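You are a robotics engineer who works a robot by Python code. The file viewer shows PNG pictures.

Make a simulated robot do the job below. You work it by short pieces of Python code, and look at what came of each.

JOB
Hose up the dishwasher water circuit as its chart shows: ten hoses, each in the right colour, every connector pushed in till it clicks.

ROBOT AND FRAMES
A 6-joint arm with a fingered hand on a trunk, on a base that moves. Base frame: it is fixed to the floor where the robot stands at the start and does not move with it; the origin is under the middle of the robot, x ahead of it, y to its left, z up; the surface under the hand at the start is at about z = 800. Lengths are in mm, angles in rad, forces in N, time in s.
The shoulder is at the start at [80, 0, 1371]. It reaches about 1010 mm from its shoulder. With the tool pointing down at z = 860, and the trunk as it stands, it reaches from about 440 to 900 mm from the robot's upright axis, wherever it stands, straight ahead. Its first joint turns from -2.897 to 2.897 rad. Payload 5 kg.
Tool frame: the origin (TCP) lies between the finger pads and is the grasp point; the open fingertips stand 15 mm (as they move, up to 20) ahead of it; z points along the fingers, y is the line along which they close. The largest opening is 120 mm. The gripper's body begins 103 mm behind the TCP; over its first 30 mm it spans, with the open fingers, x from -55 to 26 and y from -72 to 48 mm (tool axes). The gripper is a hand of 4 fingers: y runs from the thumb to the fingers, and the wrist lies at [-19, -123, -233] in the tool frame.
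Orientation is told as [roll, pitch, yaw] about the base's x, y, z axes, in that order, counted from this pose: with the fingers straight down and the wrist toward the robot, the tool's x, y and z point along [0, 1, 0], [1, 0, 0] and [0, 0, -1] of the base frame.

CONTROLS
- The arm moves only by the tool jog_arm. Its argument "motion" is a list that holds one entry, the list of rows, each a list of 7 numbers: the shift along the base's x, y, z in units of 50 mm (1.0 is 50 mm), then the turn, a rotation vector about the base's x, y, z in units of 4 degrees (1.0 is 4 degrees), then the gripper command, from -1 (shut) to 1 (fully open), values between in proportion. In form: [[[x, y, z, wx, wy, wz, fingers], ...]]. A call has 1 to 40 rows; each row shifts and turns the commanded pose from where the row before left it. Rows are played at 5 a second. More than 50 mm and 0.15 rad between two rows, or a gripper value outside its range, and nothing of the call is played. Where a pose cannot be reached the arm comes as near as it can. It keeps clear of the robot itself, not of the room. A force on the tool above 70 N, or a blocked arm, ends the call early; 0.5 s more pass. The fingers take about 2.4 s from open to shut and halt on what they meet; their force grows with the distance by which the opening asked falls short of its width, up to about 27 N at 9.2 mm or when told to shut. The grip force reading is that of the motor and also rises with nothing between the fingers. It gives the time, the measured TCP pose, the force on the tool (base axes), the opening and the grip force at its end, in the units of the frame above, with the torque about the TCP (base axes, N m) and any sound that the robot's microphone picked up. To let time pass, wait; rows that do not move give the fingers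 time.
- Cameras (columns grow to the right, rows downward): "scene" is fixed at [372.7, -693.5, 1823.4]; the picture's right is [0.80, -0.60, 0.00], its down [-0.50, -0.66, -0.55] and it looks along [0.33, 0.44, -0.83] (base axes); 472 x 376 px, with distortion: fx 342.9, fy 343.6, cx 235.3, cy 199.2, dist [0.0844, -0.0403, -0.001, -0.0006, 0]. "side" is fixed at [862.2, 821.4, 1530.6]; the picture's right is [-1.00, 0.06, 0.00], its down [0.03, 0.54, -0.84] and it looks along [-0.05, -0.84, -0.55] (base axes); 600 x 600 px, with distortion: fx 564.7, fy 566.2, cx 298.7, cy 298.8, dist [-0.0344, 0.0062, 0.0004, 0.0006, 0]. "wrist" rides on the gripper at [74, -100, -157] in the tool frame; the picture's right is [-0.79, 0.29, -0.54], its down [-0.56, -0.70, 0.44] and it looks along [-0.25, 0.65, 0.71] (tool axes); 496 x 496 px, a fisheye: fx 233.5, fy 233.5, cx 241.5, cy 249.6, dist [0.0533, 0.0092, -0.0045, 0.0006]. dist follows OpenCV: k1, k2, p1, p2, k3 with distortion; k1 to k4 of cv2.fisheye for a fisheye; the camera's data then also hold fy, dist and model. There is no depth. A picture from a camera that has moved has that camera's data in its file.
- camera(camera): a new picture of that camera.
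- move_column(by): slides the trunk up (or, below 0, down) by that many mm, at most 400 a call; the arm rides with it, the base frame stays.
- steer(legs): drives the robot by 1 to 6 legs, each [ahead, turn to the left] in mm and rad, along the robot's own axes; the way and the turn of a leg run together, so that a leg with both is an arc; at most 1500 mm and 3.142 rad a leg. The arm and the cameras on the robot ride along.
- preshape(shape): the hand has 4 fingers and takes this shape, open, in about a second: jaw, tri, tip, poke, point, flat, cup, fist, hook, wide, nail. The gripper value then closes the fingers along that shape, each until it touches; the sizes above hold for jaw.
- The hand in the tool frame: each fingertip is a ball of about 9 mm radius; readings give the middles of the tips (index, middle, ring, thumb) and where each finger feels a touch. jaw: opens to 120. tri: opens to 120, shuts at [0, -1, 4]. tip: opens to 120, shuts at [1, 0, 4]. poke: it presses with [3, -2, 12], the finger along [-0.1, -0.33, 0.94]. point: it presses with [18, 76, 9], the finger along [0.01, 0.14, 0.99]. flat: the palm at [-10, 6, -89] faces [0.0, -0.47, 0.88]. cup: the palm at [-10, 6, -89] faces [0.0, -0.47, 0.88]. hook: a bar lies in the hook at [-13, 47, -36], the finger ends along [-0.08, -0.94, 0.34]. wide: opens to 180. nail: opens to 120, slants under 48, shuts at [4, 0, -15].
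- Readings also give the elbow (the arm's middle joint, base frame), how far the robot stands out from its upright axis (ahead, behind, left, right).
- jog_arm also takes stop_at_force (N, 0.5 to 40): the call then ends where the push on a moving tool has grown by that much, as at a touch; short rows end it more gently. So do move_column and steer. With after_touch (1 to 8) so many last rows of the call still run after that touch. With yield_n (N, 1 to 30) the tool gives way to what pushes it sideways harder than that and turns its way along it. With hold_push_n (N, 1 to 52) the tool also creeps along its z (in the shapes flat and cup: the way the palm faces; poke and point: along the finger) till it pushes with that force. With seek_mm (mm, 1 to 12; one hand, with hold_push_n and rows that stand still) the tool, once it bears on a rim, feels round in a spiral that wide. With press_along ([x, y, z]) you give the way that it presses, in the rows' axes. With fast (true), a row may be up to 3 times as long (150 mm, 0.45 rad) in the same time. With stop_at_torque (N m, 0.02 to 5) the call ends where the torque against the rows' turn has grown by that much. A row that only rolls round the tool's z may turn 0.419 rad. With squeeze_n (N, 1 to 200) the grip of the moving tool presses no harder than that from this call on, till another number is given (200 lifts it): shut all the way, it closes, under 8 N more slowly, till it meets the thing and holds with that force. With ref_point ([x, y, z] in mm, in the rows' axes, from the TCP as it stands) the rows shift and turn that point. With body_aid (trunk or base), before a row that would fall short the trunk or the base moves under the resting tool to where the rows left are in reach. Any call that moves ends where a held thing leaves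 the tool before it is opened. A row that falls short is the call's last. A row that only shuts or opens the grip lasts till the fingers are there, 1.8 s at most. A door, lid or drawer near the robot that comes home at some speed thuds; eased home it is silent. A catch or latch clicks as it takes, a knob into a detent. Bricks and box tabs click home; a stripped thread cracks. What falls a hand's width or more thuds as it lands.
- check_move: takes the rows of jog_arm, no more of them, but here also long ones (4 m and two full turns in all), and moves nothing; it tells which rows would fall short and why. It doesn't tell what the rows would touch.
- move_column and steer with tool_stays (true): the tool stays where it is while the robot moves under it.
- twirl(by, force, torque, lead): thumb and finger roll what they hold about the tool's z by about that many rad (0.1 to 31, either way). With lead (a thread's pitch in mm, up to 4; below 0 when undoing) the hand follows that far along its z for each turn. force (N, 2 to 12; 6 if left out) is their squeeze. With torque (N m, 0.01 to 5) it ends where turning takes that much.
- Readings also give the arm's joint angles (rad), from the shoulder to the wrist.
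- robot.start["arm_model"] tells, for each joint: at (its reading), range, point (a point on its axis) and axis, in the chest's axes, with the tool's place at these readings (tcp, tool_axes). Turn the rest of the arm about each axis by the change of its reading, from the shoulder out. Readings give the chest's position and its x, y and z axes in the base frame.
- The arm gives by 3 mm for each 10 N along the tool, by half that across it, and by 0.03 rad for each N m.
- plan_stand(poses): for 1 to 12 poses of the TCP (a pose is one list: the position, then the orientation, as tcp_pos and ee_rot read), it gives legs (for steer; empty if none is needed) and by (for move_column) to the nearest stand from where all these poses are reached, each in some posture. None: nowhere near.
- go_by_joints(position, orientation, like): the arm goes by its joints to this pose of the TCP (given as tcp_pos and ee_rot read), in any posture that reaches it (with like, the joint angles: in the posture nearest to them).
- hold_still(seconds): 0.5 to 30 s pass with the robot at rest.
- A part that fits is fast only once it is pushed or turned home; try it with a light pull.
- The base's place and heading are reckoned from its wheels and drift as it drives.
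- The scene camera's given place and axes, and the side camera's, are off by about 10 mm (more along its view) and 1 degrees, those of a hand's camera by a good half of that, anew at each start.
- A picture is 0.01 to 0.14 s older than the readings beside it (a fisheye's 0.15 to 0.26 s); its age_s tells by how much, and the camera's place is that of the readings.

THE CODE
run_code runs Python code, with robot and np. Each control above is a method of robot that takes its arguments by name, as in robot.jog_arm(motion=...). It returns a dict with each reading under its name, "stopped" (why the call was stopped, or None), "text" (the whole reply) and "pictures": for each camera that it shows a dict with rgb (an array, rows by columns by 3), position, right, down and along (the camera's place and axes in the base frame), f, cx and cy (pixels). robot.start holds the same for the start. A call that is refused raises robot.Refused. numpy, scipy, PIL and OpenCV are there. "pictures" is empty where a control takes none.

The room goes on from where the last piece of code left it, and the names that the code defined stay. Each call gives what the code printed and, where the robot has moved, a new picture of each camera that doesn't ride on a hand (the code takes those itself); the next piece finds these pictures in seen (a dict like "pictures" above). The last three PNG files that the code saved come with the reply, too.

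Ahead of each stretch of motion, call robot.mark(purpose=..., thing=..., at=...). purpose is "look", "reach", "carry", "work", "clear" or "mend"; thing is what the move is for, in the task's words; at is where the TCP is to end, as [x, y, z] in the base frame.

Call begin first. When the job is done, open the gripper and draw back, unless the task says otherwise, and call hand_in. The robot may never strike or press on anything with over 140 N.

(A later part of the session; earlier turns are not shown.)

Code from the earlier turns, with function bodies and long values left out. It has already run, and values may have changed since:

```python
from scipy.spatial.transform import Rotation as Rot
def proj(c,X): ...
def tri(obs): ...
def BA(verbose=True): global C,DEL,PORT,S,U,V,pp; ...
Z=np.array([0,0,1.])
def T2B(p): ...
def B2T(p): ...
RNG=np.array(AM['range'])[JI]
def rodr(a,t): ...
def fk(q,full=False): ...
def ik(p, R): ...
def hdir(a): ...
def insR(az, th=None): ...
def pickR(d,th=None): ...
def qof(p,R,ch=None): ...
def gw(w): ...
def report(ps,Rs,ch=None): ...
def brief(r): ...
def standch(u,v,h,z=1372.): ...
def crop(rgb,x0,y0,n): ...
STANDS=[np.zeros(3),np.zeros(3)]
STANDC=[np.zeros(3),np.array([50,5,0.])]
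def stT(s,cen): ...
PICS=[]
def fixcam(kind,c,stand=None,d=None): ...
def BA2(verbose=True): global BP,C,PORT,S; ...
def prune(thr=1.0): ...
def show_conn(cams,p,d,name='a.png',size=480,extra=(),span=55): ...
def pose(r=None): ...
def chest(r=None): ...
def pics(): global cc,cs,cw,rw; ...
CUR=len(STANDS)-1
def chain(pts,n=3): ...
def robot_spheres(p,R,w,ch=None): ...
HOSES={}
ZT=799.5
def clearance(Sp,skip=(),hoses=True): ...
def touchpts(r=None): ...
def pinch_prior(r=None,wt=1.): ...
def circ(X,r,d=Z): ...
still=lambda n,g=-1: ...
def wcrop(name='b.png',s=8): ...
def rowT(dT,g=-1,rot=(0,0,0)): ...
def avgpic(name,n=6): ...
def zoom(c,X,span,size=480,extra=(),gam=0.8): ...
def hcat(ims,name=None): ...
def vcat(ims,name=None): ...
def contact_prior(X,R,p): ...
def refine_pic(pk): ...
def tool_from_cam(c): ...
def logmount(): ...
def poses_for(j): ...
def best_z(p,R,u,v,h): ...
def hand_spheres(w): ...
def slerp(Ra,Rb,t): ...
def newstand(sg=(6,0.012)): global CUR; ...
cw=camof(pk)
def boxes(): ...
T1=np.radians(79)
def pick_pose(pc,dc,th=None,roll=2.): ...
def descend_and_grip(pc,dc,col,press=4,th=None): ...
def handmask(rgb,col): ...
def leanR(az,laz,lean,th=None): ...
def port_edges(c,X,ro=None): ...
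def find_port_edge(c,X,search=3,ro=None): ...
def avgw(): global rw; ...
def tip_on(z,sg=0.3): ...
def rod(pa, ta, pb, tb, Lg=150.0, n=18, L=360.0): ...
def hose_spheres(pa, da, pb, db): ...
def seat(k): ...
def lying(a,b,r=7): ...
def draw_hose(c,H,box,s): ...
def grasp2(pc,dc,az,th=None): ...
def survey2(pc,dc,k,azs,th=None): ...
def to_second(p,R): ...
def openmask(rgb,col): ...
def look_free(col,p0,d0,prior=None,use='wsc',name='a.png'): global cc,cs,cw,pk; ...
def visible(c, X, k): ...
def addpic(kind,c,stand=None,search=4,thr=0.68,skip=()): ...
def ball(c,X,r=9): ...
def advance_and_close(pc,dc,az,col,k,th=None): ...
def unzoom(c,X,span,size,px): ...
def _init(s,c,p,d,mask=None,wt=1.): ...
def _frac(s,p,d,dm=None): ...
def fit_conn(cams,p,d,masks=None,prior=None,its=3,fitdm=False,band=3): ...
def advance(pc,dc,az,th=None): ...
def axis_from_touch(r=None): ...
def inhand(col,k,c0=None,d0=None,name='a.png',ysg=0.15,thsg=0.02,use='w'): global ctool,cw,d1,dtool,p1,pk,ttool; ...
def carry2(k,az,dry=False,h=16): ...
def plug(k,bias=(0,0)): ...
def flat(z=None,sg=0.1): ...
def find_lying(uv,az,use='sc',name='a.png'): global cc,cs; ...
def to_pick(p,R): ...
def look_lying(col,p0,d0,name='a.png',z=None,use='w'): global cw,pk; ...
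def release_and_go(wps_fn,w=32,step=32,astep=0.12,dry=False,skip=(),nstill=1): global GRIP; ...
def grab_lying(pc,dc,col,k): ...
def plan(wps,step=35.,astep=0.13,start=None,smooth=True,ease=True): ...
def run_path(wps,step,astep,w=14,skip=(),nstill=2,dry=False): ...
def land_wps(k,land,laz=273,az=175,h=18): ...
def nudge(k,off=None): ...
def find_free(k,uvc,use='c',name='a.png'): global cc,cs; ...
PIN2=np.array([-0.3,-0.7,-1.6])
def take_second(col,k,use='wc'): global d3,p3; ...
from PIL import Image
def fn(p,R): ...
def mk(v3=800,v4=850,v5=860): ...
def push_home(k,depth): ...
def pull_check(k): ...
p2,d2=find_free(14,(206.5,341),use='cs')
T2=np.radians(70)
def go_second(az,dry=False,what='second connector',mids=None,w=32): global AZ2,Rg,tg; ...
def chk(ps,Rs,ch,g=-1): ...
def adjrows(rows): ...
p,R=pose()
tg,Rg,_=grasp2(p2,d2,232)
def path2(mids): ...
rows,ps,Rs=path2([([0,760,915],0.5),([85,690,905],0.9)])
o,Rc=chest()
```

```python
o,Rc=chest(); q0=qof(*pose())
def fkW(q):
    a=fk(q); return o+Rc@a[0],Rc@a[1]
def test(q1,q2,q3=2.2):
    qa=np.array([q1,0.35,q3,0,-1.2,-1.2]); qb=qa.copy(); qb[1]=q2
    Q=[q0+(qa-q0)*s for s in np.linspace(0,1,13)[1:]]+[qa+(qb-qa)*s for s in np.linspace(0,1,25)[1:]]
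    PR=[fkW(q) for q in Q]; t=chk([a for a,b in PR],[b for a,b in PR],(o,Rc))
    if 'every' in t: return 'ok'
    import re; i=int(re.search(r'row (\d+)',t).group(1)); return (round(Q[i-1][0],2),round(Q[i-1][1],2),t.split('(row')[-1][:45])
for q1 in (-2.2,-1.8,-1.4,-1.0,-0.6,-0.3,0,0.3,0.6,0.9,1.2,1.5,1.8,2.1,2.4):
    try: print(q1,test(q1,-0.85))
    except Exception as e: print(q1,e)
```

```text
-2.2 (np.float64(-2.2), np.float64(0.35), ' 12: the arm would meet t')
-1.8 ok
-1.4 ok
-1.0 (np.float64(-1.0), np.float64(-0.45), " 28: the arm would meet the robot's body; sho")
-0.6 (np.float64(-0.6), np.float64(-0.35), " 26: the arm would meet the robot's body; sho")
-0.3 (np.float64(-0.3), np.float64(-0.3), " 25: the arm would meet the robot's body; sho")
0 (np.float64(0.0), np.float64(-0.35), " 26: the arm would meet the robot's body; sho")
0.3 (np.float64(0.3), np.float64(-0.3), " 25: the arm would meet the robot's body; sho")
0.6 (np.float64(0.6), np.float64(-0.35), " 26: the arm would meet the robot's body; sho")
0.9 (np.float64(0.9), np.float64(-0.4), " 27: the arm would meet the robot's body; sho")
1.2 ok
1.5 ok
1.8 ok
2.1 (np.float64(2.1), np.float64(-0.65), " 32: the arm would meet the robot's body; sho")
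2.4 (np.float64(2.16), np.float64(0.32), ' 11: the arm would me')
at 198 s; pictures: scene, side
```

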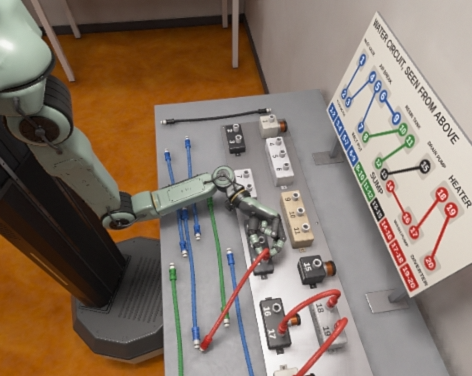

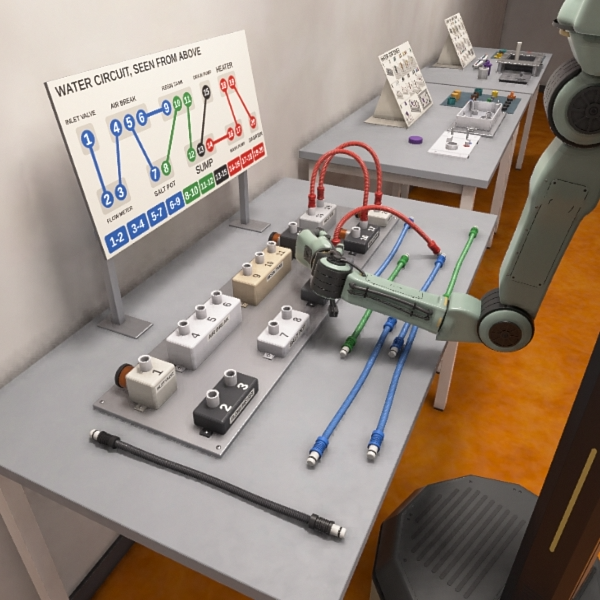

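```python
def qmargin(q):
    if q is None: return -9
    m=np.minimum(q-RNG[:,0],RNG[:,1]-q); m[2]=min(q[2]-0.35,RNG[2,1]-q[2]); a=abs(q[0])
    body=max(q[1]+0.27,min(a-1.15,q[1]+0.8))
    return min(m.min(),abs(q[4])-0.3,body,2.05-a)
def qst(p,R,ch):
    s=ik(ch[1].T@(p-ch[0]),ch[1].T@R)
    if not s: return None
    return s[0] if s[0][4]<0 else s[1]
def tailpose(ut,vt=695,az=228,paz=273,sl=60):
    d=hdir(paz)*np.cos(np.radians(sl))-Z*np.sin(np.radians(sl)); tg,R,_=grasp2(T2B([ut,vt,833]),d,az,np.radians(75)); return tg,R
JOBS={'K':(((-663,553),270),15,13,60),'G2':(((5,528),180),11,12,-50),'G1':(((-246,673),180),10,8,-150),'B4':(((-20,710),180),9,6,-200),'B3':(((-204,581),180),5,7,-345),'B1':(((-532,616),180),4,3,-420),'B2':(((-477,535),180),1,2,-535)}
def jposes(n):
    ((u,v),az),a,b,ut=JOBS[n]; Rp=pickR(hdir(az),T1); ua=B2T(PORT[a])[0]
    out=[('pick',T2B([u,v,815]),Rp),('pickup',T2B([u,v,865]),Rp),('land',T2B([ut-10,906,1030]),leanR(175,273,25))]
    R1=insR(175,T1); out+=[('in1',PORT[a]+Z*20,R1),('in1b',PORT[a]+Z*32-R1[:,2]*38,R1)]
    t,Rg=tailpose(ut); out+=[('mid',T2B([ua-45,800,950]),slerp(R1,Rg,.5)),('pp',t-Rg[:,2]*65+Z*24,Rg),('g2',t,Rg)]
    R2=insR(175 if b==6 else 222,np.radians(73)); out+=[('in2u',PORT[b]+Z*60,R2),('in2',PORT[b]+Z*20,R2),('in2b',PORT[b]+Z*32-R2[:,2]*38,R2)]
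    return out
JP={n:jposes(n) for n in JOBS}
R2=insR(228,T2); JP['R3']=[('p%d'%i,a,b) for i,(a,b) in enumerate(zip(ps,Rs)) if i%2==0 or i==len(ps)-1]+[('in2',PORT[16]+Z*20,R2),('in2u',PORT[16]+Z*60,R2)]
import time; t0=time.time()
G={}
us=range(-620,-99,60); vs=(170,220,270); hs=(45,70,90,115,140,180); zs=(1270,1328,1390)
for u in us:
  for v in vs:
    for h in hs:
      for z in zs:
        ch=standch(u,v,h,z); row={}
        for n,P in JP.items():
            m=9
            for _,a,b in P:
                m=min(m,qmargin(qst(a,b,ch)))
                if m<0: break
            row[n]=m
        G[(u,v,h,z)]=row
  if time.time()-t0>200: print('stop at',u); break
print(time.time()-t0)
for combo in (['R3','K'],['R3','K','G2'],['R3','K','G2','G1'],['K','G2','G1','B4'],['G2','G1','B4','B3'],['G1','B4','B3'],['B4','B3','B1','B2'],['B3','B1','B2'],['B1','B2'],['B1'],['B2'],['B3'],['G2']):
    L=sorted([(round(min(r[n] for n in combo),2),k) for k,r in G.items()],reverse=True)[:6]; print(combo,[(float(a),b) for a,b in L])
```

```text
10.975053548812866
['R3', 'K'] [(0.2, (-140, 170, 140, 1270)), (0.2, (-260, 170, 45, 1270)), (0.2, (-320, 170, 45, 1328)), (0.19, (-260, 170, 115, 1328)), (0.19, (-320, 170, 70, 1328)), (0.18, (-140, 170, 140, 1328))]
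['R3', 'K', 'G2'] [(0.12, (-140, 170, 140, 1328)), (0.11, (-200, 170, 140, 1328)), (0.11, (-260, 170, 45, 1328)), (0.1, (-320, 170, 90, 1390)), (0.1, (-320, 170, 45, 1328)), (0.09, (-200, 170, 115, 1328))]
['R3', 'K', 'G2', 'G1'] [(0.12, (-140, 170, 140, 1328)), (0.11, (-200, 170, 140, 1328)), (0.11, (-260, 170, 45, 1328)), (0.1, (-320, 170, 45, 1328)), (0.09, (-380, 170, 45, 1328)), (0.08, (-320, 170, 115, 1328))]
['K', 'G2', 'G1', 'B4'] [(0.09, (-380, 170, 45, 1328)), (0.07, (-320, 170, 115, 1328)), (0.07, (-380, 170, 90, 1328)), (0.06, (-380, 170, 70, 1328)), (0.06, (-440, 170, 45, 1328)), (0.05, (-260, 170, 140, 1328))]
['G2', 'G1', 'B4', 'B3'] [(0.1, (-500, 170, 45, 1328)), (0.09, (-500, 170, 115, 1328)), (0.09, (-560, 170, 45, 1328)), (0.08, (-560, 170, 70, 1328)), (0.06, (-380, 170, 115, 1328)), (0.06, (-380, 170, 70, 1328))]
['G1', 'B4', 'B3'] [(0.12, (-440, 170, 140, 1328)), (0.11, (-380, 170, 140, 1328)), (0.11, (-560, 170, 45, 1328)), (0.1, (-500, 170, 45, 1328)), (0.09, (-500, 170, 115, 1328)), (0.08, (-560, 170, 70, 1328))]
['B4', 'B3', 'B1', 'B2'] [(0.02, (-500, 170, 140, 1270)), (0.01, (-620, 170, 45, 1270)), (-0.01, (-500, 220, 140, 1328)), (-0.01, (-560, 170, 90, 1270)), (-0.03, (-440, 220, 140, 1270)), (-0.04, (-380, 220, 45, 1328))]
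['B3', 'B1', 'B2'] [(0.06, (-560, 170, 140, 1328)), (0.06, (-560, 170, 115, 1328)), (0.06, (-620, 170, 115, 1328)), (0.03, (-560, 170, 140, 1270)), (0.03, (-560, 170, 115, 1270)), (0.03, (-620, 170, 90, 1328))]
['B1', 'B2'] [(0.12, (-620, 170, 140, 1328)), (0.11, (-560, 170, 140, 1328)), (0.06, (-560, 170, 115, 1328)), (0.06, (-620, 170, 115, 1328)), (0.03, (-560, 170, 140, 1270)), (0.03, (-560, 170, 115, 1270))]
['B1'] [(0.21, (-440, 220, 180, 1328)), (0.2, (-620, 170, 140, 1328)), (0.15, (-440, 270, 180, 1390)), (0.15, (-560, 170, 140, 1328)), (0.14, (-500, 170, 180, 1270)), (0.14, (-560, 170, 140, 1270))]
['B2'] [(0.12, (-620, 170, 140, 1328)), (0.11, (-560, 170, 140, 1328)), (0.06, (-560, 170, 115, 1328)), (0.06, (-620, 170, 115, 1328)), (0.03, (-560, 170, 140, 1270)), (0.03, (-560, 170, 115, 1270))]
['B3'] [(0.2, (-620, 170, 115, 1328)), (0.17, (-620, 170, 115, 1390)), (0.17, (-620, 170, 90, 1328)), (0.16, (-560, 170, 115, 1328)), (0.16, (-620, 170, 45, 1328)), (0.15, (-620, 170, 70, 1328))]
['G2'] [(0.24, (-560, 220, 70, 1390)), (0.24, (-560, 220, 45, 1390)), (0.23, (-500, 220, 115, 1390)), (0.23, (-500, 220, 90, 1390)), (0.23, (-620, 220, 45, 1328)), (0.23, (-620, 170, 70, 1270))]
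at 198 s; pictures: none, as the robot has not moved
```

```python
o,Rc=chest(); oT=B2T(o); h0=np.degrees(np.arctan2(*B2T(Rc[:,0])[[1,0]])); print(oT,h0)
def after(a,t,st=None):
    u,v,h=st or (oT[0],oT[1],h0); tr=np.radians(t); ch_=a*(np.sinc(tr/2/np.pi)); hm=np.radians(h)+tr/2
    return (u+ch_*np.cos(hm),v+ch_*np.sin(hm),h+t)
def evalst(st,z,names):
    ch=standch(*st,z); out={}
    for n in names:
        ms=[(qmargin(qst(a,b,ch)),l) for l,a,b in JP[n]]; out[n]=min(ms)
    return out
res=[]
for a in (-80,-110,-140,-170,-200,-230,-260):
  for t in (-70,-55,-40,-25,-10,0,15,30,45):
    for z in (1290,1328):
        st=after(a,t); e=evalst(st,z,['R3','K','G2','G1','B4','B3']); res.append((a,t,z,st,e))
for combo in (['R3','K','G2','G1'],['R3','K','G2','G1','B4'],['R3','K','G2','G1','B4','B3']):
    print(combo)
    for a,t,z,st,e in sorted(res,key=lambda r:-min(r[4][n][0] for n in combo))[:6]: print('  ',a,t,z,np.round(st),{n:(round(float(m),2),l) for n,(m,l) in e.items()})
```

```text
[-203.467  272.742 1327.2  ] 70.12790484259023
['R3', 'K', 'G2', 'G1']
   -140 -40 1328 [-291.  167.   30.] {'R3': (0.27, 'p14'), 'K': (0.21, 'in2'), 'G2': (0.14, 'pickup'), 'G1': (0.15, 'pp'), 'B4': (-9.0, 'in1'), 'B3': (-9.0, 'in1')}
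   -140 -25 1328 [-278.  155.   45.] {'R3': (0.26, 'p14'), 'K': (0.21, 'in2b'), 'G2': (0.14, 'pickup'), 'G1': (0.14, 'pp'), 'B4': (-9.0, 'in1b'), 'B3': (-9.0, 'in1')}
   -140 45 1328 [-197.  136.  115.] {'R3': (0.28, 'p14'), 'K': (0.22, 'in2'), 'G2': (0.13, 'pickup'), 'G1': (0.14, 'pp'), 'B4': (-9.0, 'in1b'), 'B3': (-9.0, 'in1')}
   -140 30 1328 [-215.  135.  100.] {'R3': (0.27, 'p14'), 'K': (0.21, 'in2b'), 'G2': (0.13, 'pickup'), 'G1': (0.13, 'pp'), 'B4': (-9.0, 'in1b'), 'B3': (-9.0, 'in1')}
   -140 -10 1328 [-262.  146.   60.] {'R3': (0.25, 'p14'), 'K': (0.2, 'in2b'), 'G2': (0.13, 'pickup'), 'G1': (0.13, 'pp'), 'B4': (-9.0, 'in1b'), 'B3': (-9.0, 'in1')}
   -140 0 1328 [-251.  141.   70.] {'R3': (0.26, 'p14'), 'K': (0.2, 'in2b'), 'G2': (0.13, 'pickup'), 'G1': (0.12, 'pp'), 'B4': (-9.0, 'in2'), 'B3': (-9.0, 'in1')}
['R3', 'K', 'G2', 'G1', 'B4']
   -110 45 1290 [-199.  166.  115.] {'R3': (0.29, 'p14'), 'K': (0.18, 'in2b'), 'G2': (0.0, 'pickup'), 'G1': (0.1, 'pp'), 'B4': (0.06, 'in2b'), 'B3': (-9.0, 'in1')}
   -110 30 1290 [-213.  164.  100.] {'R3': (0.27, 'p14'), 'K': (0.17, 'in2b'), 'G2': (-0.0, 'pickup'), 'G1': (0.08, 'pp'), 'B4': (0.1, 'in2b'), 'B3': (-9.0, 'in1')}
   -110 15 1290 [-227.  166.   85.] {'R3': (0.26, 'p14'), 'K': (0.16, 'in2b'), 'G2': (-0.0, 'pickup'), 'G1': (0.08, 'pp'), 'B4': (0.07, 'in2b'), 'B3': (-9.0, 'in1')}
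   -80 45 1328 [-200.  195.  115.] {'R3': (0.18, 'p8'), 'K': (0.09, 'in2b'), 'G2': (0.03, 'pp'), 'G1': (-0.01, 'pp'), 'B4': (0.01, 'g2'), 'B3': (-9.0, 'in1')}
   -80 0 1328 [-231.  198.   70.] {'R3': (0.13, 'p14'), 'K': (0.05, 'in2b'), 'G2': (-0.01, 'pp'), 'G1': (-0.01, 'pp'), 'B4': (0.01, 'g2'), 'B3': (-9.0, 'in1')}
   -80 -25 1290 [-246.  206.   45.] {'R3': (0.17, 'p14'), 'K': (0.1, 'in2b'), 'G2': (-0.01, 'pickup'), 'G1': (0.06, 'pp'), 'B4': (0.04, 'in2b'), 'B3': (-9.0, 'in1')}
['R3', 'K', 'G2', 'G1', 'B4', 'B3']
   -80 -70 1290 [-265.  230.    0.] {'R3': (0.22, 'p14'), 'K': (-0.26, 'pick'), 'G2': (0.03, 'pickup'), 'G1': (-0.02, 'in2b'), 'B4': (-9.0, 'in2'), 'B3': (-9.0, 'in1')}
   -80 -70 1328 [-265.  230.    0.] {'R3': (0.16, 'p14'), 'K': (-0.26, 'pick'), 'G2': (0.14, 'pickup'), 'G1': (-0.02, 'in2b'), 'B4': (-9.0, 'in1b'), 'B3': (-9.0, 'in1')}
   -80 -55 1290 [-260.  221.   15.] {'R3': (0.19, 'p14'), 'K': (-0.02, 'pick'), 'G2': (0.02, 'pickup'), 'G1': (0.11, 'pp'), 'B4': (-9.0, 'in2'), 'B3': (-9.0, 'in1')}
   -80 -55 1328 [-260.  221.   15.] {'R3': (0.14, 'p14'), 'K': (-0.02, 'pick'), 'G2': (0.06, 'pp'), 'G1': (0.15, 'pick'), 'B4': (-9.0, 'in2'), 'B3': (-9.0, 'in1')}
   -80 -40 1290 [-254.  213.   30.] {'R3': (0.18, 'p14'), 'K': (0.12, 'in2b'), 'G2': (0.0, 'pickup'), 'G1': (0.08, 'pp'), 'B4': (-9.0, 'in2b'), 'B3': (-9.0, 'in1')}
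   -80 -40 1328 [-254.  213.   30.] {'R3': (0.13, 'p14'), 'K': (0.1, 'in2b'), 'G2': (0.03, 'pp'), 'G1': (0.05, 'g2'), 'B4': (-9.0, 'in2'), 'B3': (-9.0, 'in1')}
at 198 s; pictures: none, as the robot has not moved
```

```python
p,R=pose(); pb_=p-R[:,2]*38+Z*24
o,Rc=chest()
print([clearance(robot_spheres(pb_-Rc[:,0]*s,R,34,(o-Rc[:,0]*s,Rc)))[:2] for s in (0,30,60,90,125)])
tg,Rg,_=grasp2(p2,d2,232)
robot.mark(purpose='reach',thing='second connector of the red hose',at=tg.tolist())
r=release_and_go(lambda p,R:[(p-R[:,2]*38+Z*24,R,None)],w=32,step=25,nstill=0)
r=robot.steer(legs=[[-125,0]]); LAST=r; brief(r); print(r['text'][-400:])
newstand((8,0.02)); pics(); addpic('wrist',rw,search=12,thr=0.6); BA2(); prune()
print(B2T(chest()[0]),B2T(pose()[0]),STANDS[CUR],PICS[-1]['obs'].keys())
Image.fromarray(cw['rgb'].astype(np.uint8)).resize((992,992),Image.LANCZOS).save('b.png')
```

```text
[[(23.2, 'blk7', 52), (32.5, 'cur', 0)], [(30.5, 'cur', 0), (33.0, 'port13', 0)], [(34.9, 'port13', 0), (35.9, 'G1', 52)], [(36.9, 'G1', 52), (43.0, 'port12', 6)], [(39.3, 'B1', 52), (50.0, 'B3', 52)]]
2 rows; qmin [-0.58  0.02  1.8  -1.34 -1.35 -0.22] qmax [-0.54  0.04  1.82 -1.34 -1.3  -0.18] max dq 0.05
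[(14.0, 'cur', 'sph20', 'row0'), (22.6, 'blk7', 'sph52', 'row0'), (25.8, 'port14', 'sph0', 'row0'), (32.4, 'board', 'sph52', 'row0')]
every row is in reach
t 199.9 tcp(T) [-25.3 823.2 917.8] F(T) [-0.1  0.2 -0.2] M(T) [0.   0.04 0.  ] w 34.0 gf 0.1 tips [10.8, 24.5, 3.3] [-0.8, -26.2, 2.9] stopped None
   | joints allow a turn about the tool's z of: [1.571, -1.396]
   err(T) [ 2.4  2.4 -1.3]
t 201.5 tcp(T) [-66.7 703.7 917.1] F(T) [-0.7  0.1 -0.4] M(T) [0.03 0.01 0.02] w 34.0 gf 0.0 tips [10.8, 24.5, 3.3] [-0.8, -26.2, 2.9] stopped None
.2], [-32.6, -8.9, -64.9], [-0.8, -26.2, 2.9]]
joint angles: [-0.576, 0.045, 0.0, 1.799, -1.351, -1.339, -0.197]
elbow: [355.3, 68.7, 918.9]
trunk travel left (down, up): [-605.0, 235.0]
robot x, y, heading: [247.8, 143.6, -0.826]
stands out: [641.0, 296.0, 338.0, 338.0]
chest position: [246.9, 142.8, 1327.8]
chest axes: [[0.6739, -0.7388, 0.001], [0.7388, 0.6739, -0.0001], [-0.0006, 0.0007, 1.0]]
rms 0.52 wrist [ 5.016 -2.03   4.525 -0.005 -0.    -0.003] +- [0.357 0.454 0.491 0.001 0.001 0.001] 
board [  -2.063  764.241 -294.415  865.779   27.857  139.973    1.   ] [-103.303  812.437  865.779] +- [1.084 0.975 0.372] 
stands [array([0., 0., 0.]), array([-0.775,  0.665, -0.002]), array([ 3.438,  1.273, -0.007]), array([ 2.907,  2.923, -0.012]), array([ 2.79 ,  3.281, -0.012])] 
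d [[-0.185  0.58   0.152  0.001 -0.002 -0.001]
 [ 0.022  0.207 -0.128  0.002  0.001 -0.001]
 [-0.719 -0.326  0.129 -0.    -0.    -0.   ]
 [-1.03  -0.451 -0.117 -0.002  0.005 -0.001]]
[-245.788  152.978 1327.8  ] [-66.408 703.218 917.1  ] [ 2.79   3.281 -0.012] dict_keys([9, 12, 13])
at 202 s; pictures: scene, side, b.png
```

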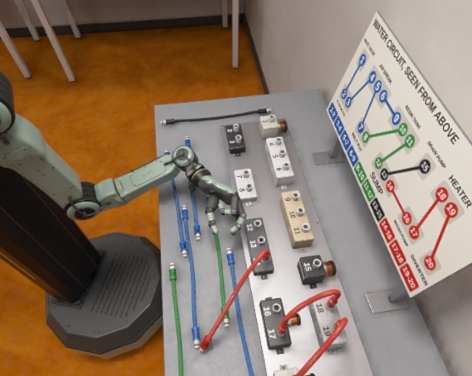

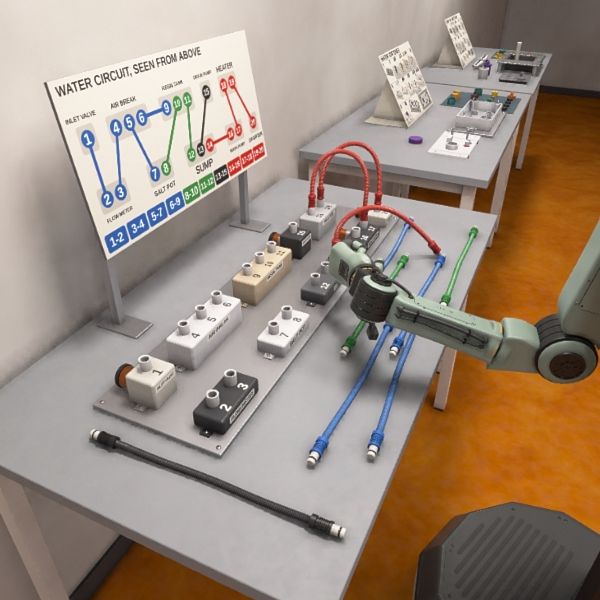

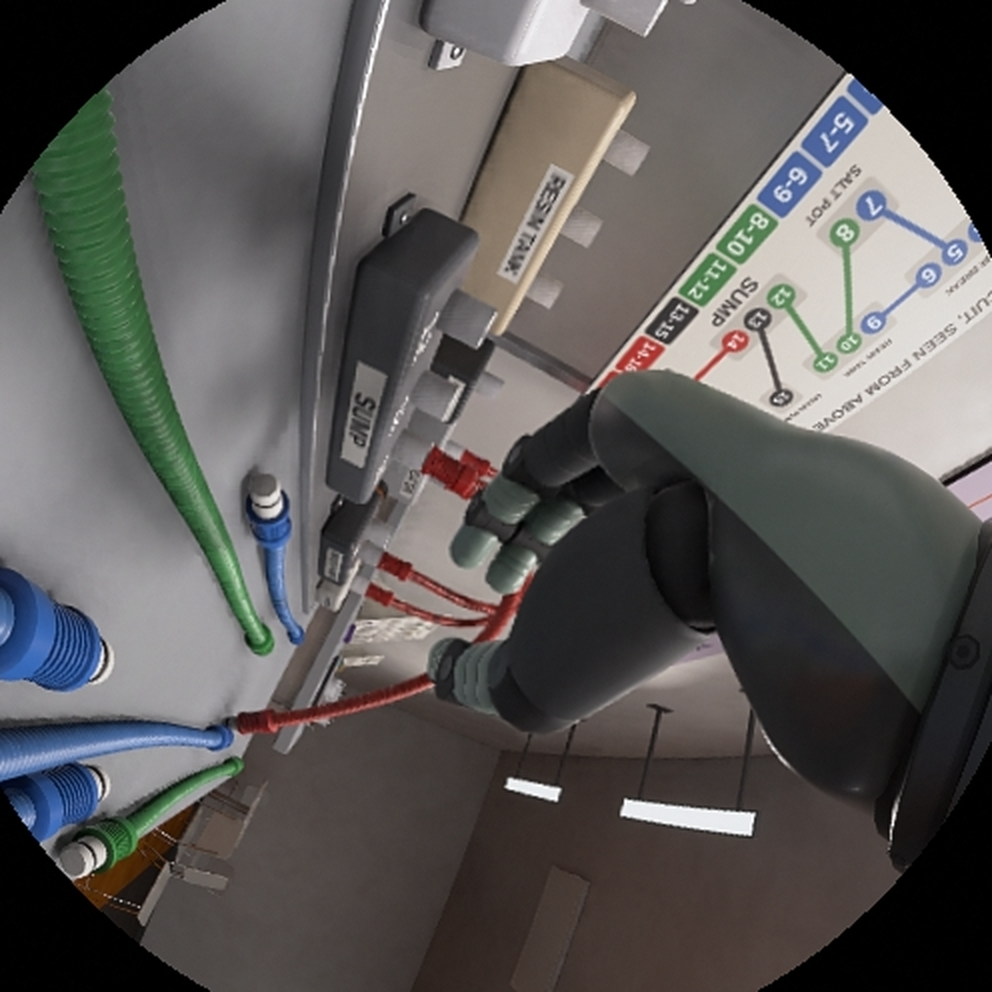

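```python
p2,d2=find_free(14,(206.5,341),use='cs',name='b.png')
AZ2=234; tg,Rg,_=grasp2(p2,d2,AZ2); p,R=pose(); pre=tg-Rg[:,2]*33
wps=[(T2B([65,625,912]),slerp(R,Rg,0.62),None),(pre-Rg[:,2]*32+Z*24,slerp(R,Rg,0.96),None),(pre,Rg,gw(30),20)]
print(clearance(robot_spheres(tg,Rg,29),skip=('cur',))[:3],qof(tg,Rg))
r=run_path(wps,30,0.12,w=31)
p2,d2=look_free('red',p2,d2,tip_on(ZT),use='wc')
```

```text
guess [216. 614. 833.] 282 53.0
free end [218.8 609.2 832.2] [ 0.376 -0.484 -0.79 ] 52.0
[(1.0, 'B3', 5), (3.1, 'table', 0), (25.5, 'G1', 10)] [ 0.669  0.112  1.852  0.547 -1.374 -2.607]
14 rows; qmin [-0.55 -0.24  1.87 -1.3  -1.48 -2.58] qmax [ 0.69  0.05  2.29  0.55 -0.92 -0.28] max dq 0.32
[(2.2, 'B3', 'sph1', 'row13'), (15.4, 'cur', 'sph10', 'row13'), (16.7, 'table', 'sph0', 'row13'), (33.4, 'G2', 'sph8', 'row13')]
every row is in reach 16
t 205.0 tcp(T) [194.8 595.9 850.1] F(T) [-1.4  0.4  3.4] M(T) [ 0.01  0.09 -0.03] w 30.5 gf 0.1 tips [11.3, 22.7, 4.9] [-0.5, -24.8, 3.1] stopped None
   | mean force: [0.52, 0.69, 1.87]
   | touch: [[19.8, 33.2, -5.3], -, -, -]
   | joints allow a turn about the tool's z of: [1.92, -0.873]
   err(T) [0.5 1.7 1.5]
ports [] conn [219.4 609.1 831.4] [ 0.4   -0.46  -0.793] in tool [ 4.8  1.  34.2] [ 0.927 -0.007  0.376] vis-read [ 0.3 -2.7  0.1]
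at 205 s; pictures: scene, side, b.png, a.png
```

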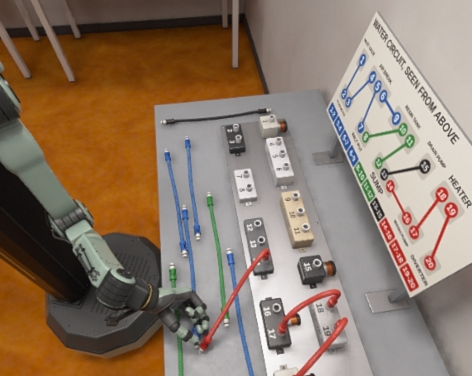

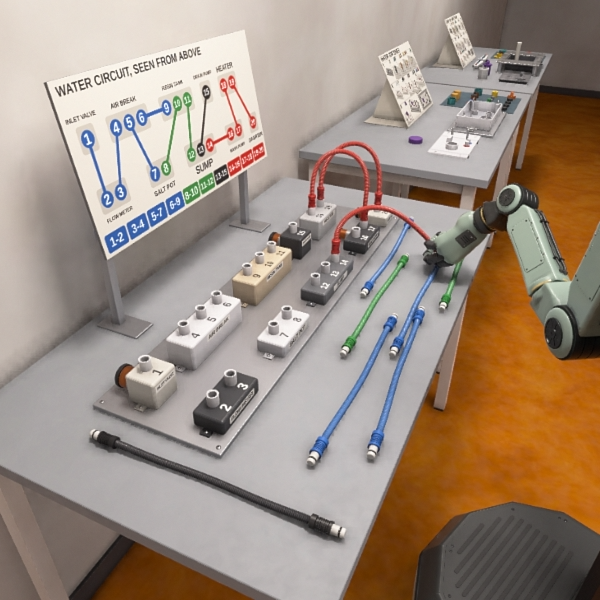

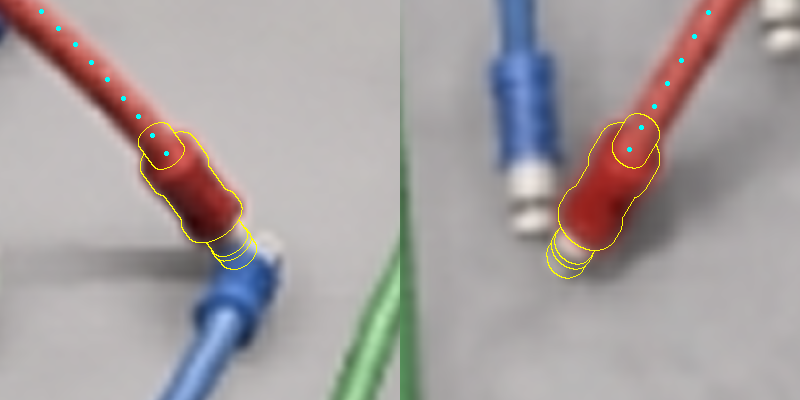

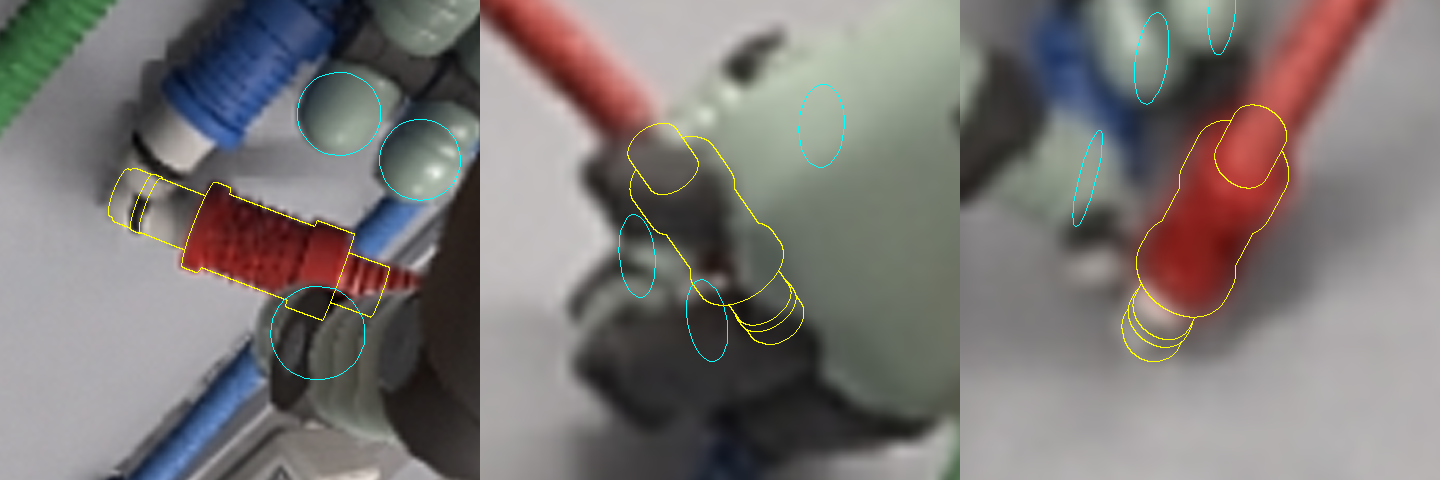

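```python
PIN2_=PIN2.copy(); PIN2=np.array([-0.3,1.2,-1.6])
r=advance(p2,d2,AZ2); PIN2=PIN2_
p3,d3=look_free('red',p2,d2,lambda P_,D_:np.r_[(P_-p2)/0.4,(D_-d2)/0.01],use='w',name='c.png'); PICS.pop()
print(axis_from_touch if False else '')
```

```text
delta [ 24.585  18.104 -15.318] [-0.036 -0.009  0.012]
t 206.8 tcp(T) [216.5 609.4 840.6] F(T) [-5.8 -2.9 16.8] M(T) [-0.3   0.77  0.07] w 29.5 gf 0.1 tips [10.6, 21.2, 5.2] [-0.5, -24.8, 3.1] stopped None
   | touch: [[19.1, 25.9, -11.1], -, -, -]
   | joints allow a turn about the tool's z of: [2.094, -0.698]
ports [] conn [221.5 610.6 830.5] [ 0.395 -0.449 -0.801] in tool [6.8 2.  7.4] [0.937 0.005 0.35 ] vis-read [ 0.   0.8 -1.1]
at 207 s; pictures: scene, side, c.png
```

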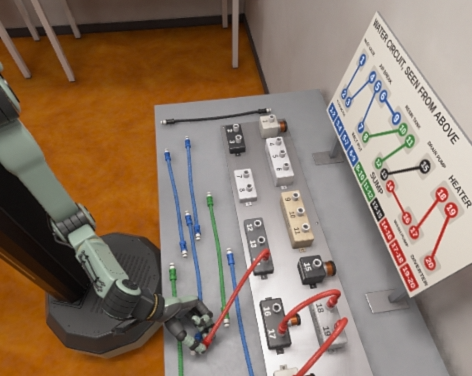

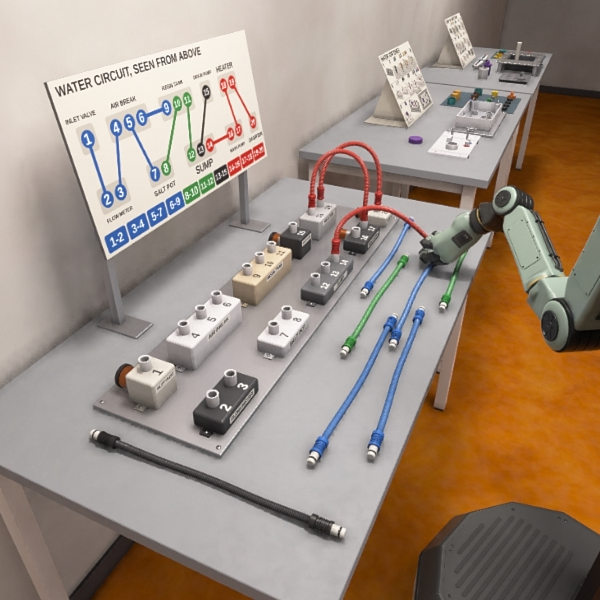

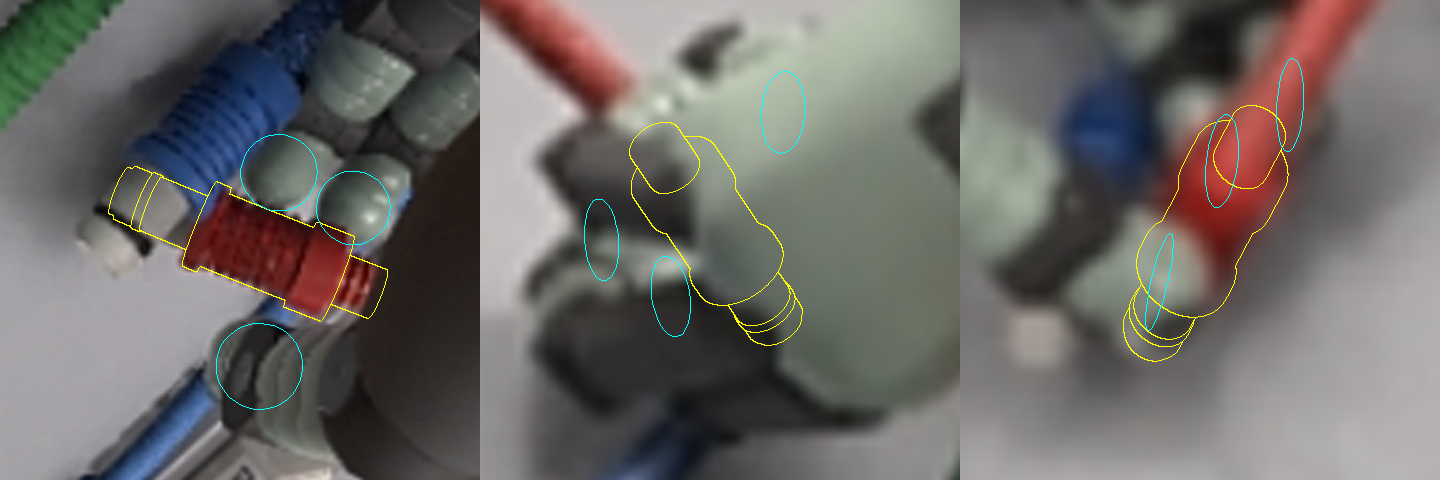

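```python
cs=fixcam('side',avgpic('side',3)); cc=fixcam('scene',avgpic('scene',3))
pB,dB=fit_conn([cw],T2B([212,582,810.1]),hdir(0),masks=[openmask(cw['rgb'],'blue')],prior=flat(None,0.05),its=5); print(B2T(pB),B2T(dB))
show_conn([cw,cs,cc],pB,dB,'a.png',size=400,span=70)
Image.fromarray(cw['rgb'].astype(np.uint8)).resize((992,992),Image.LANCZOS).save('b.png')
print(B2T(tool_from_cam(cw)[0].T)); print(B2T(HOSES['B3'][:,:3])[-8:].round(),HOSES['B3'][-8:,3])
```

```text
[205.677 578.237 810.009] [ 0.998 -0.055  0.004]
[[ 0.16  -0.697 -0.699]
 [-0.688  0.429 -0.585]
 [ 0.708  0.575 -0.41 ]]
[[143. 584. 808.]
 [155. 584. 808.]
 [167. 584. 808.]
 [179. 585. 808.]
 [191. 585. 808.]
 [203. 585. 808.]
 [215. 585. 808.]
 [227. 585. 808.]] [ 7.  7.  7. 11. 11. 11. 11. 11.]
at 207 s; pictures: a.png, b.png
```

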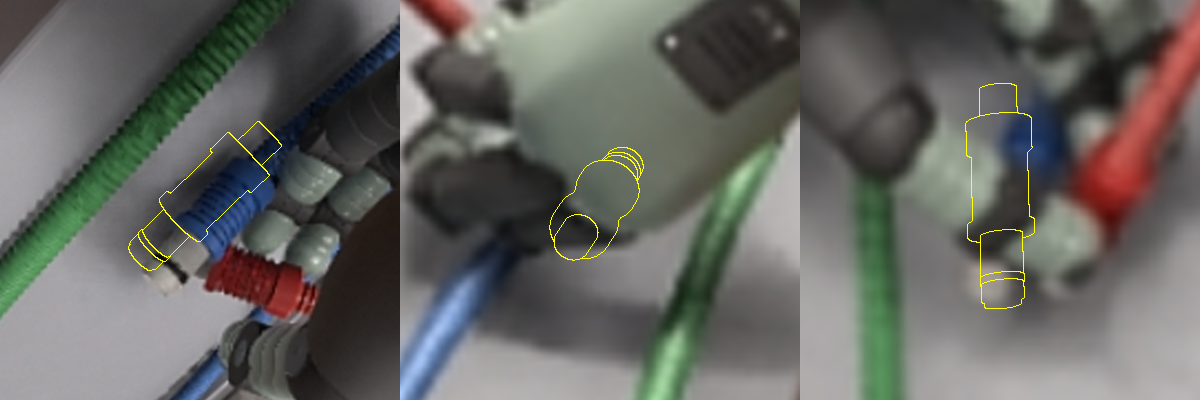

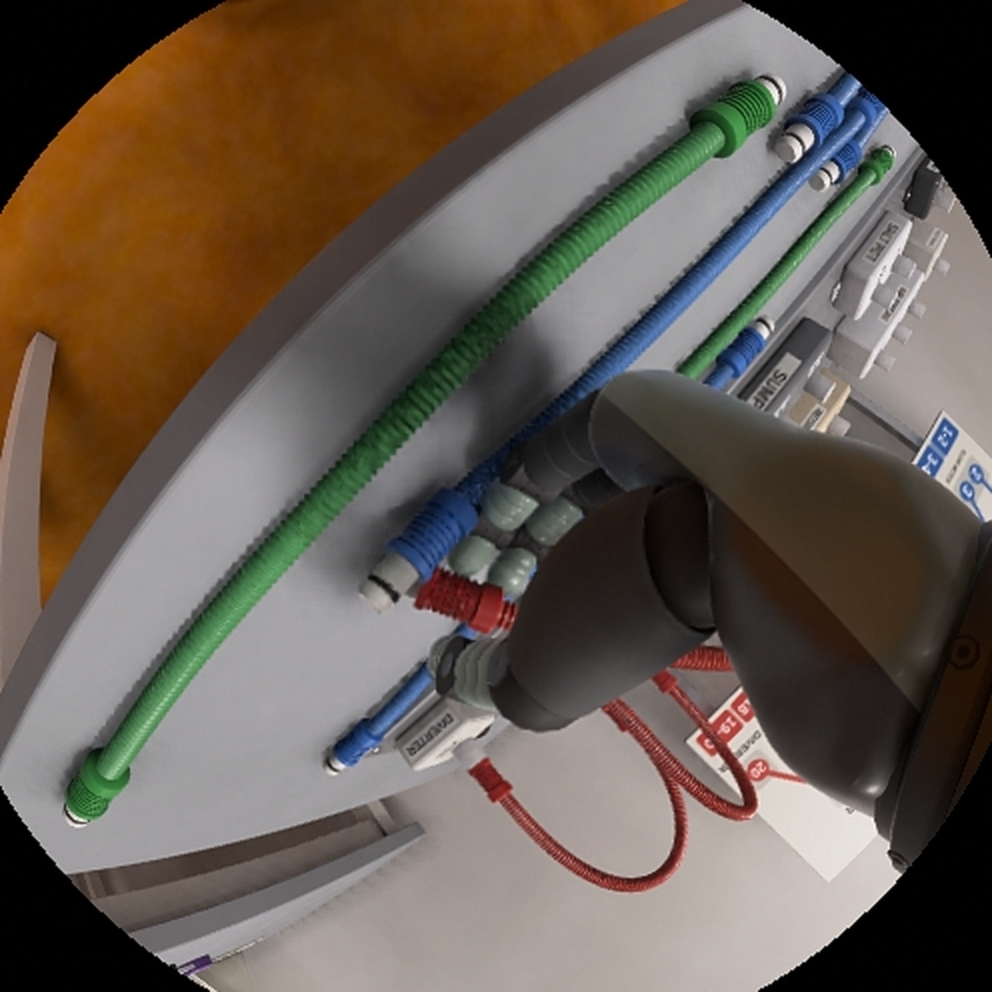

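```python
Rw,pw=tool_from_cam(cw); print('contact at',B2T(pw+Rw@np.array([19.1,25.9,-11.1])))
def connS(c,d): return np.array([np.r_[c+s*d,r_] for s,r_ in [(-15,10.6),(-12,10.6),(-8,9.6),(-4,9.5),(0,9.5),(4,9.5),(8,9.6),(12,10.6),(20,7),(28,7)]]+[np.r_[c+s*d-Z*2,6.2] for s in range(-22,-120,-5)])
B3c=connS(T2B([210,585,810.1]),hdir(-3))
def fine(w):
    h=w/2; Sp=[]
    for x,xm in ((10.5,12),(-11,-12)): Sp+=chain([(x,h+7,5,9),(x,h+14,-14,11),((x+xm)/2,34+h*0.4,-42,12),(xm,34,-88,13)],8)
    Sp+=chain([(0,-h-10,3,9),(0,-h-22,-14,11),(0,-42-h*0.4,-45,14)],6); return np.array(Sp,float)
def cl2(p,R,w,S=B3c):
    F=fine(w); P=p+F[:,:3]@R.T; d=np.linalg.norm(P[:,None]-S[None,:,:3],axis=2)-F[:,3:4]-S[None,:,3]; return round(d.min(),1),int(np.unravel_index(d.argmin(),d.shape)[0]),round((P[:,2]-F[:,3]-ZT).min(),1)
print('now',cl2(pw,Rw,29.5))
for az in (234,245,255,265,275):
    s=''
    for th in (60,65,70):
        tg,R,_=grasp2(p3,d3,az,np.radians(th)); tg=tg-R[:,1]*1.5; q=qof(tg,R); s+=' | %d %s q5 %.2f q6 %.2f'%(th,tuple(map(float,cl2(tg,R,27))),q[4],q[5])
    print(az,s)
```

```text
contact at [193.888 601.632 815.533]
now (np.float64(1.0), 16, np.float64(8.9))
234  | 60 (4.2, 9.0, 4.0) q5 -1.44 q6 -2.45 | 65 (1.2, 16.0, 3.9) q5 -1.38 q6 -2.55 | 70 (-2.5, 17.0, 3.9) q5 -1.33 q6 -2.66
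245  | 60 (0.7, 9.0, 4.6) q5 -1.63 q6 -2.55 | 65 (-0.7, 9.0, 4.4) q5 -1.59 q6 -2.64 | 70 (-2.2, 10.0, 4.3) q5 -1.56 q6 -2.73
255  | 60 (-1.4, 8.0, 5.6) q5 -1.79 q6 -2.64 | 65 (-2.6, 9.0, 5.3) q5 -1.76 q6 -2.71 | 70 (-4.1, 9.0, 5.1) q5 -1.73 q6 -2.79
265  | 60 (-2.1, 7.0, 6.9) q5 -1.92 q6 -2.72 | 65 (-3.2, 8.0, 6.5) q5 -1.90 q6 -2.79 | 70 (-4.4, 8.0, 6.2) q5 -1.87 q6 -2.86
275  | 60 (-2.2, 5.0, 8.4) q5 -2.03 q6 -2.82 | 65 (-2.8, 6.0, 7.9) q5 -2.01 q6 -2.88 | 70 (-3.7, 6.0, 7.5) q5 -1.99 q6 -2.94
at 207 s; pictures: none, as the robot has not moved
```

```python
best=None
for v0,a0 in ((588,-10),(592,-15),(586,0)):
    pB,dB=fit_conn([cw],T2B([214,v0,811]),hdir(a0),masks=[openmask(cw['rgb'],'blue')],prior=lambda P_,D_:np.r_[(P_[2]-15*D_[2]-810.1)/0.3,D_[2]/0.1],its=6); print(B2T(pB),B2T(dB))
show_conn([cw,cs,cc],pB,dB,'a.png',size=450,span=70)
```

```text
[210.743 602.536 809.589] [ 0.969 -0.246  0.029]
[210.882 603.416 809.241] [ 0.97  -0.242  0.016]
[210.81  603.26  809.325] [ 0.971 -0.24   0.014]
at 207 s; pictures: a.png
```

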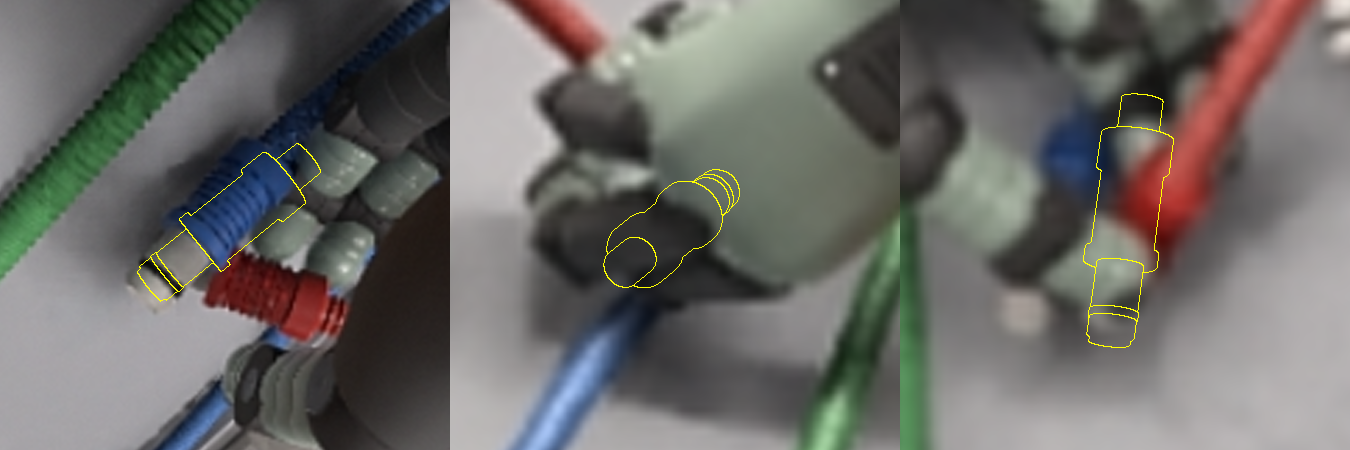

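```python
q1,_=proj(cw,pB) if False else (None,None)
def px(c,P): return np.array(proj(c,P)).ravel()[:2]
print(px(cw,pB),px(cc,pB))
A=[crop(cw['rgb'],170,235,100,90,8) if False else None]
im=Image.fromarray(cw['rgb'].astype(np.uint8)).crop((165,225,275,335)).resize((880,880),Image.LANCZOS); im.save('a.png')
im=Image.fromarray(cc['rgb'].astype(np.uint8)).crop((175,315,230,370)).resize((880,880),Image.LANCZOS); im.save('b.png')
```

```text
[218.676 271.088] [203.022 341.601]
at 207 s; pictures: a.png, b.png
```

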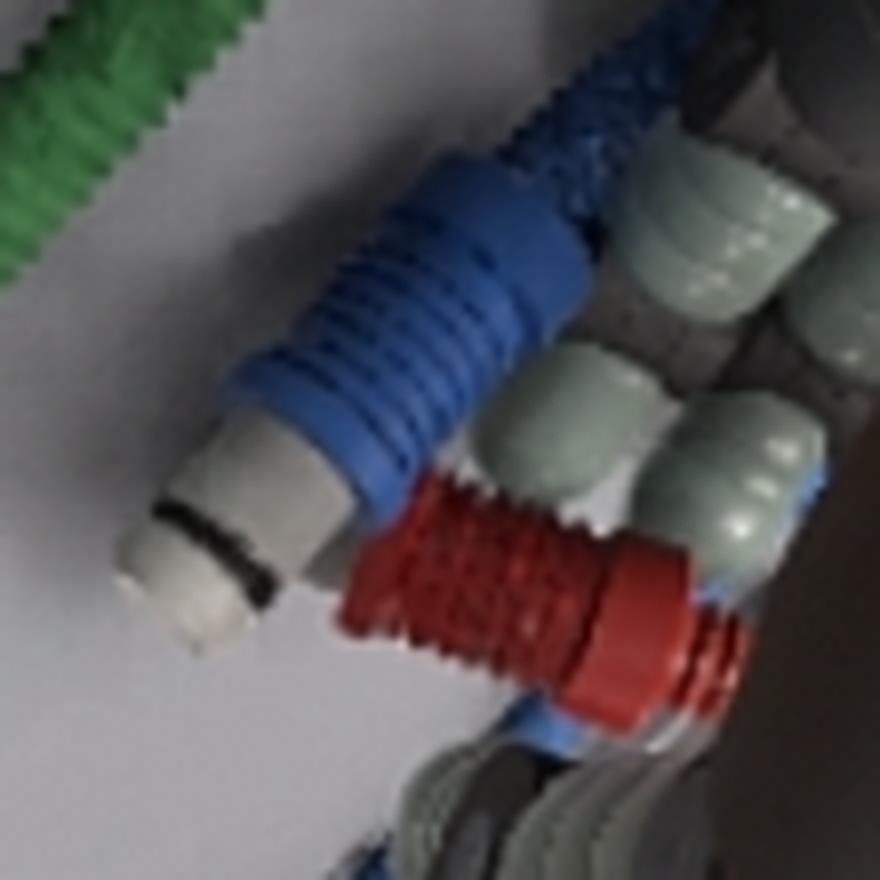

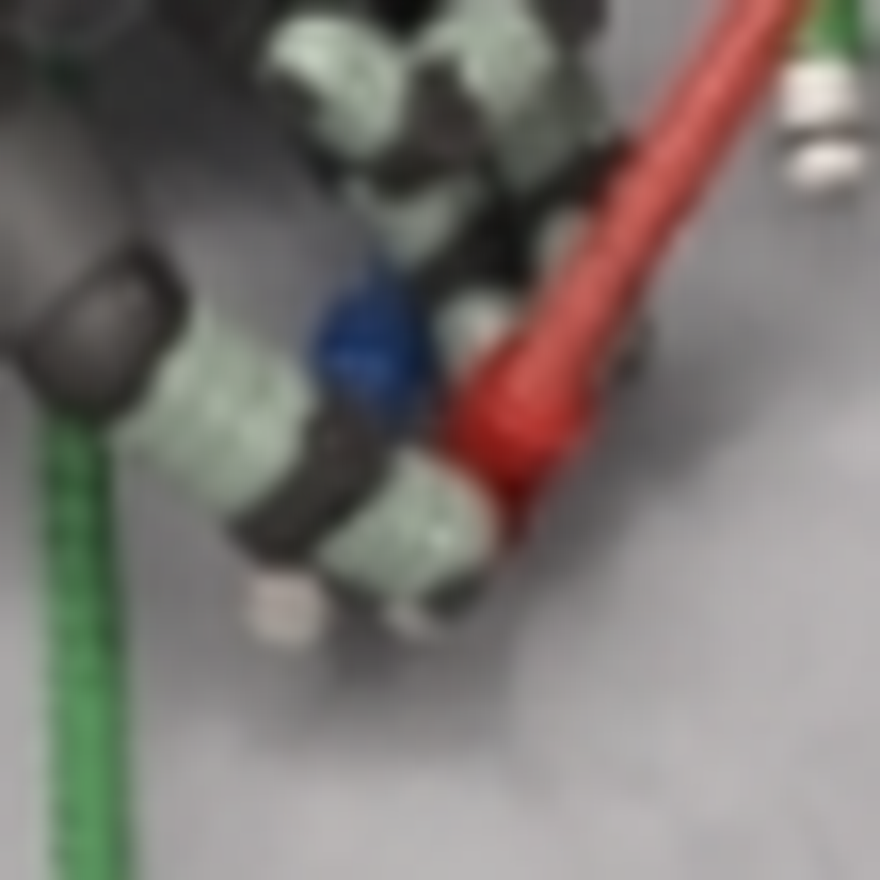

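```python
w_=lambda x,y:np.array([165+x/8-.5,225+y/8-.5]); c_=lambda x,y:np.array([175+x/16-.5,315+y/16-.5])
A,e1=tri([(cw,w_(175,595)),(cc,c_(285,612))]); Bq,e2=tri([(cw,w_(505,240)),(cc,c_(372,345))]); print(B2T(A),e1,B2T(Bq),e2,np.linalg.norm(A-Bq))
d0=(A-Bq)/np.linalg.norm(A-Bq); pB,dB=fit_conn([cw],Bq+12*d0,d0,masks=[openmask(cw['rgb'],'blue')],prior=lambda P_,D_:np.r_[(P_-Bq-12*d0)/1.,(D_-d0)/0.05],its=5); print(B2T(pB),B2T(dB))
show_conn([cw,cs,cc],pB,dB,'a.png',size=450,span=70)
B3c=np.array([np.r_[pB+s*dB,r_] for s,r_ in [(-13,10.),(-8,9.6),(-4,9.5),(0,9.5),(4,9.5),(8,9.6),(12,10.6),(20,7),(28,7)]]+[np.r_[(pB-19*dB)[:2]-(U*s+V*s*0.03)[:2],806.5,6.2] for s in range(0,100,4)])
print('now',cl2(pw,Rw,29.5,B3c))
for az in (215,225,234,245,255,265):
    s=''
    for th in (60,65,70):
        tg,R,_=grasp2(p3,d3,az,np.radians(th)); tg=tg-R[:,1]*1.5; q=qof(tg,R); s+=' | %d %s q5 %.2f q6 %.2f'%(th,tuple(map(float,cl2(tg,R,27,B3c))),q[4],q[5])
    print(az,s)
```

```text
[237.647 572.874 824.363] [ 0.115 -0.055 -0.131  0.382] [194.312 590.473 811.78 ] [-0.066  0.036  0.014 -0.235] 48.43565497847754
[210.345 598.877 810.13 ] [ 0.953 -0.273  0.132]
now (np.float64(-6.3), 5, np.float64(8.9))
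215  | 60 (-2.7, 8.0, 3.8) q5 -1.06 q6 -2.19 | 65 (-4.1, 18.0, 2.3) q5 -0.97 q6 -2.30 | 70 (-8.8, 19.0, -0.7) q5 -0.90 q6 -2.44
225  | 60 (-5.9, 7.0, 3.7) q5 -1.26 q6 -2.34 | 65 (-6.9, 8.0, 3.8) q5 -1.19 q6 -2.45 | 70 (-8.9, 16.0, 3.6) q5 -1.13 q6 -2.58
234  | 60 (-8.0, 6.0, 4.0) q5 -1.44 q6 -2.45 | 65 (-8.9, 7.0, 3.9) q5 -1.38 q6 -2.55 | 70 (-9.9, 8.0, 3.9) q5 -1.33 q6 -2.66
245  | 60 (-9.2, 5.0, 4.6) q5 -1.63 q6 -2.55 | 65 (-9.8, 6.0, 4.4) q5 -1.59 q6 -2.64 | 70 (-10.7, 6.0, 4.3) q5 -1.56 q6 -2.73
255  | 60 (-9.2, 3.0, 5.6) q5 -1.79 q6 -2.64 | 65 (-9.5, 3.0, 5.3) q5 -1.76 q6 -2.71 | 70 (-10.0, 5.0, 5.1) q5 -1.73 q6 -2.79
265  | 60 (-9.6, 1.0, 6.9) q5 -1.92 q6 -2.72 | 65 (-9.7, 2.0, 6.5) q5 -1.90 q6 -2.79 | 70 (-9.8, 2.0, 6.2) q5 -1.87 q6 -2.86
at 207 s; pictures: a.png
```

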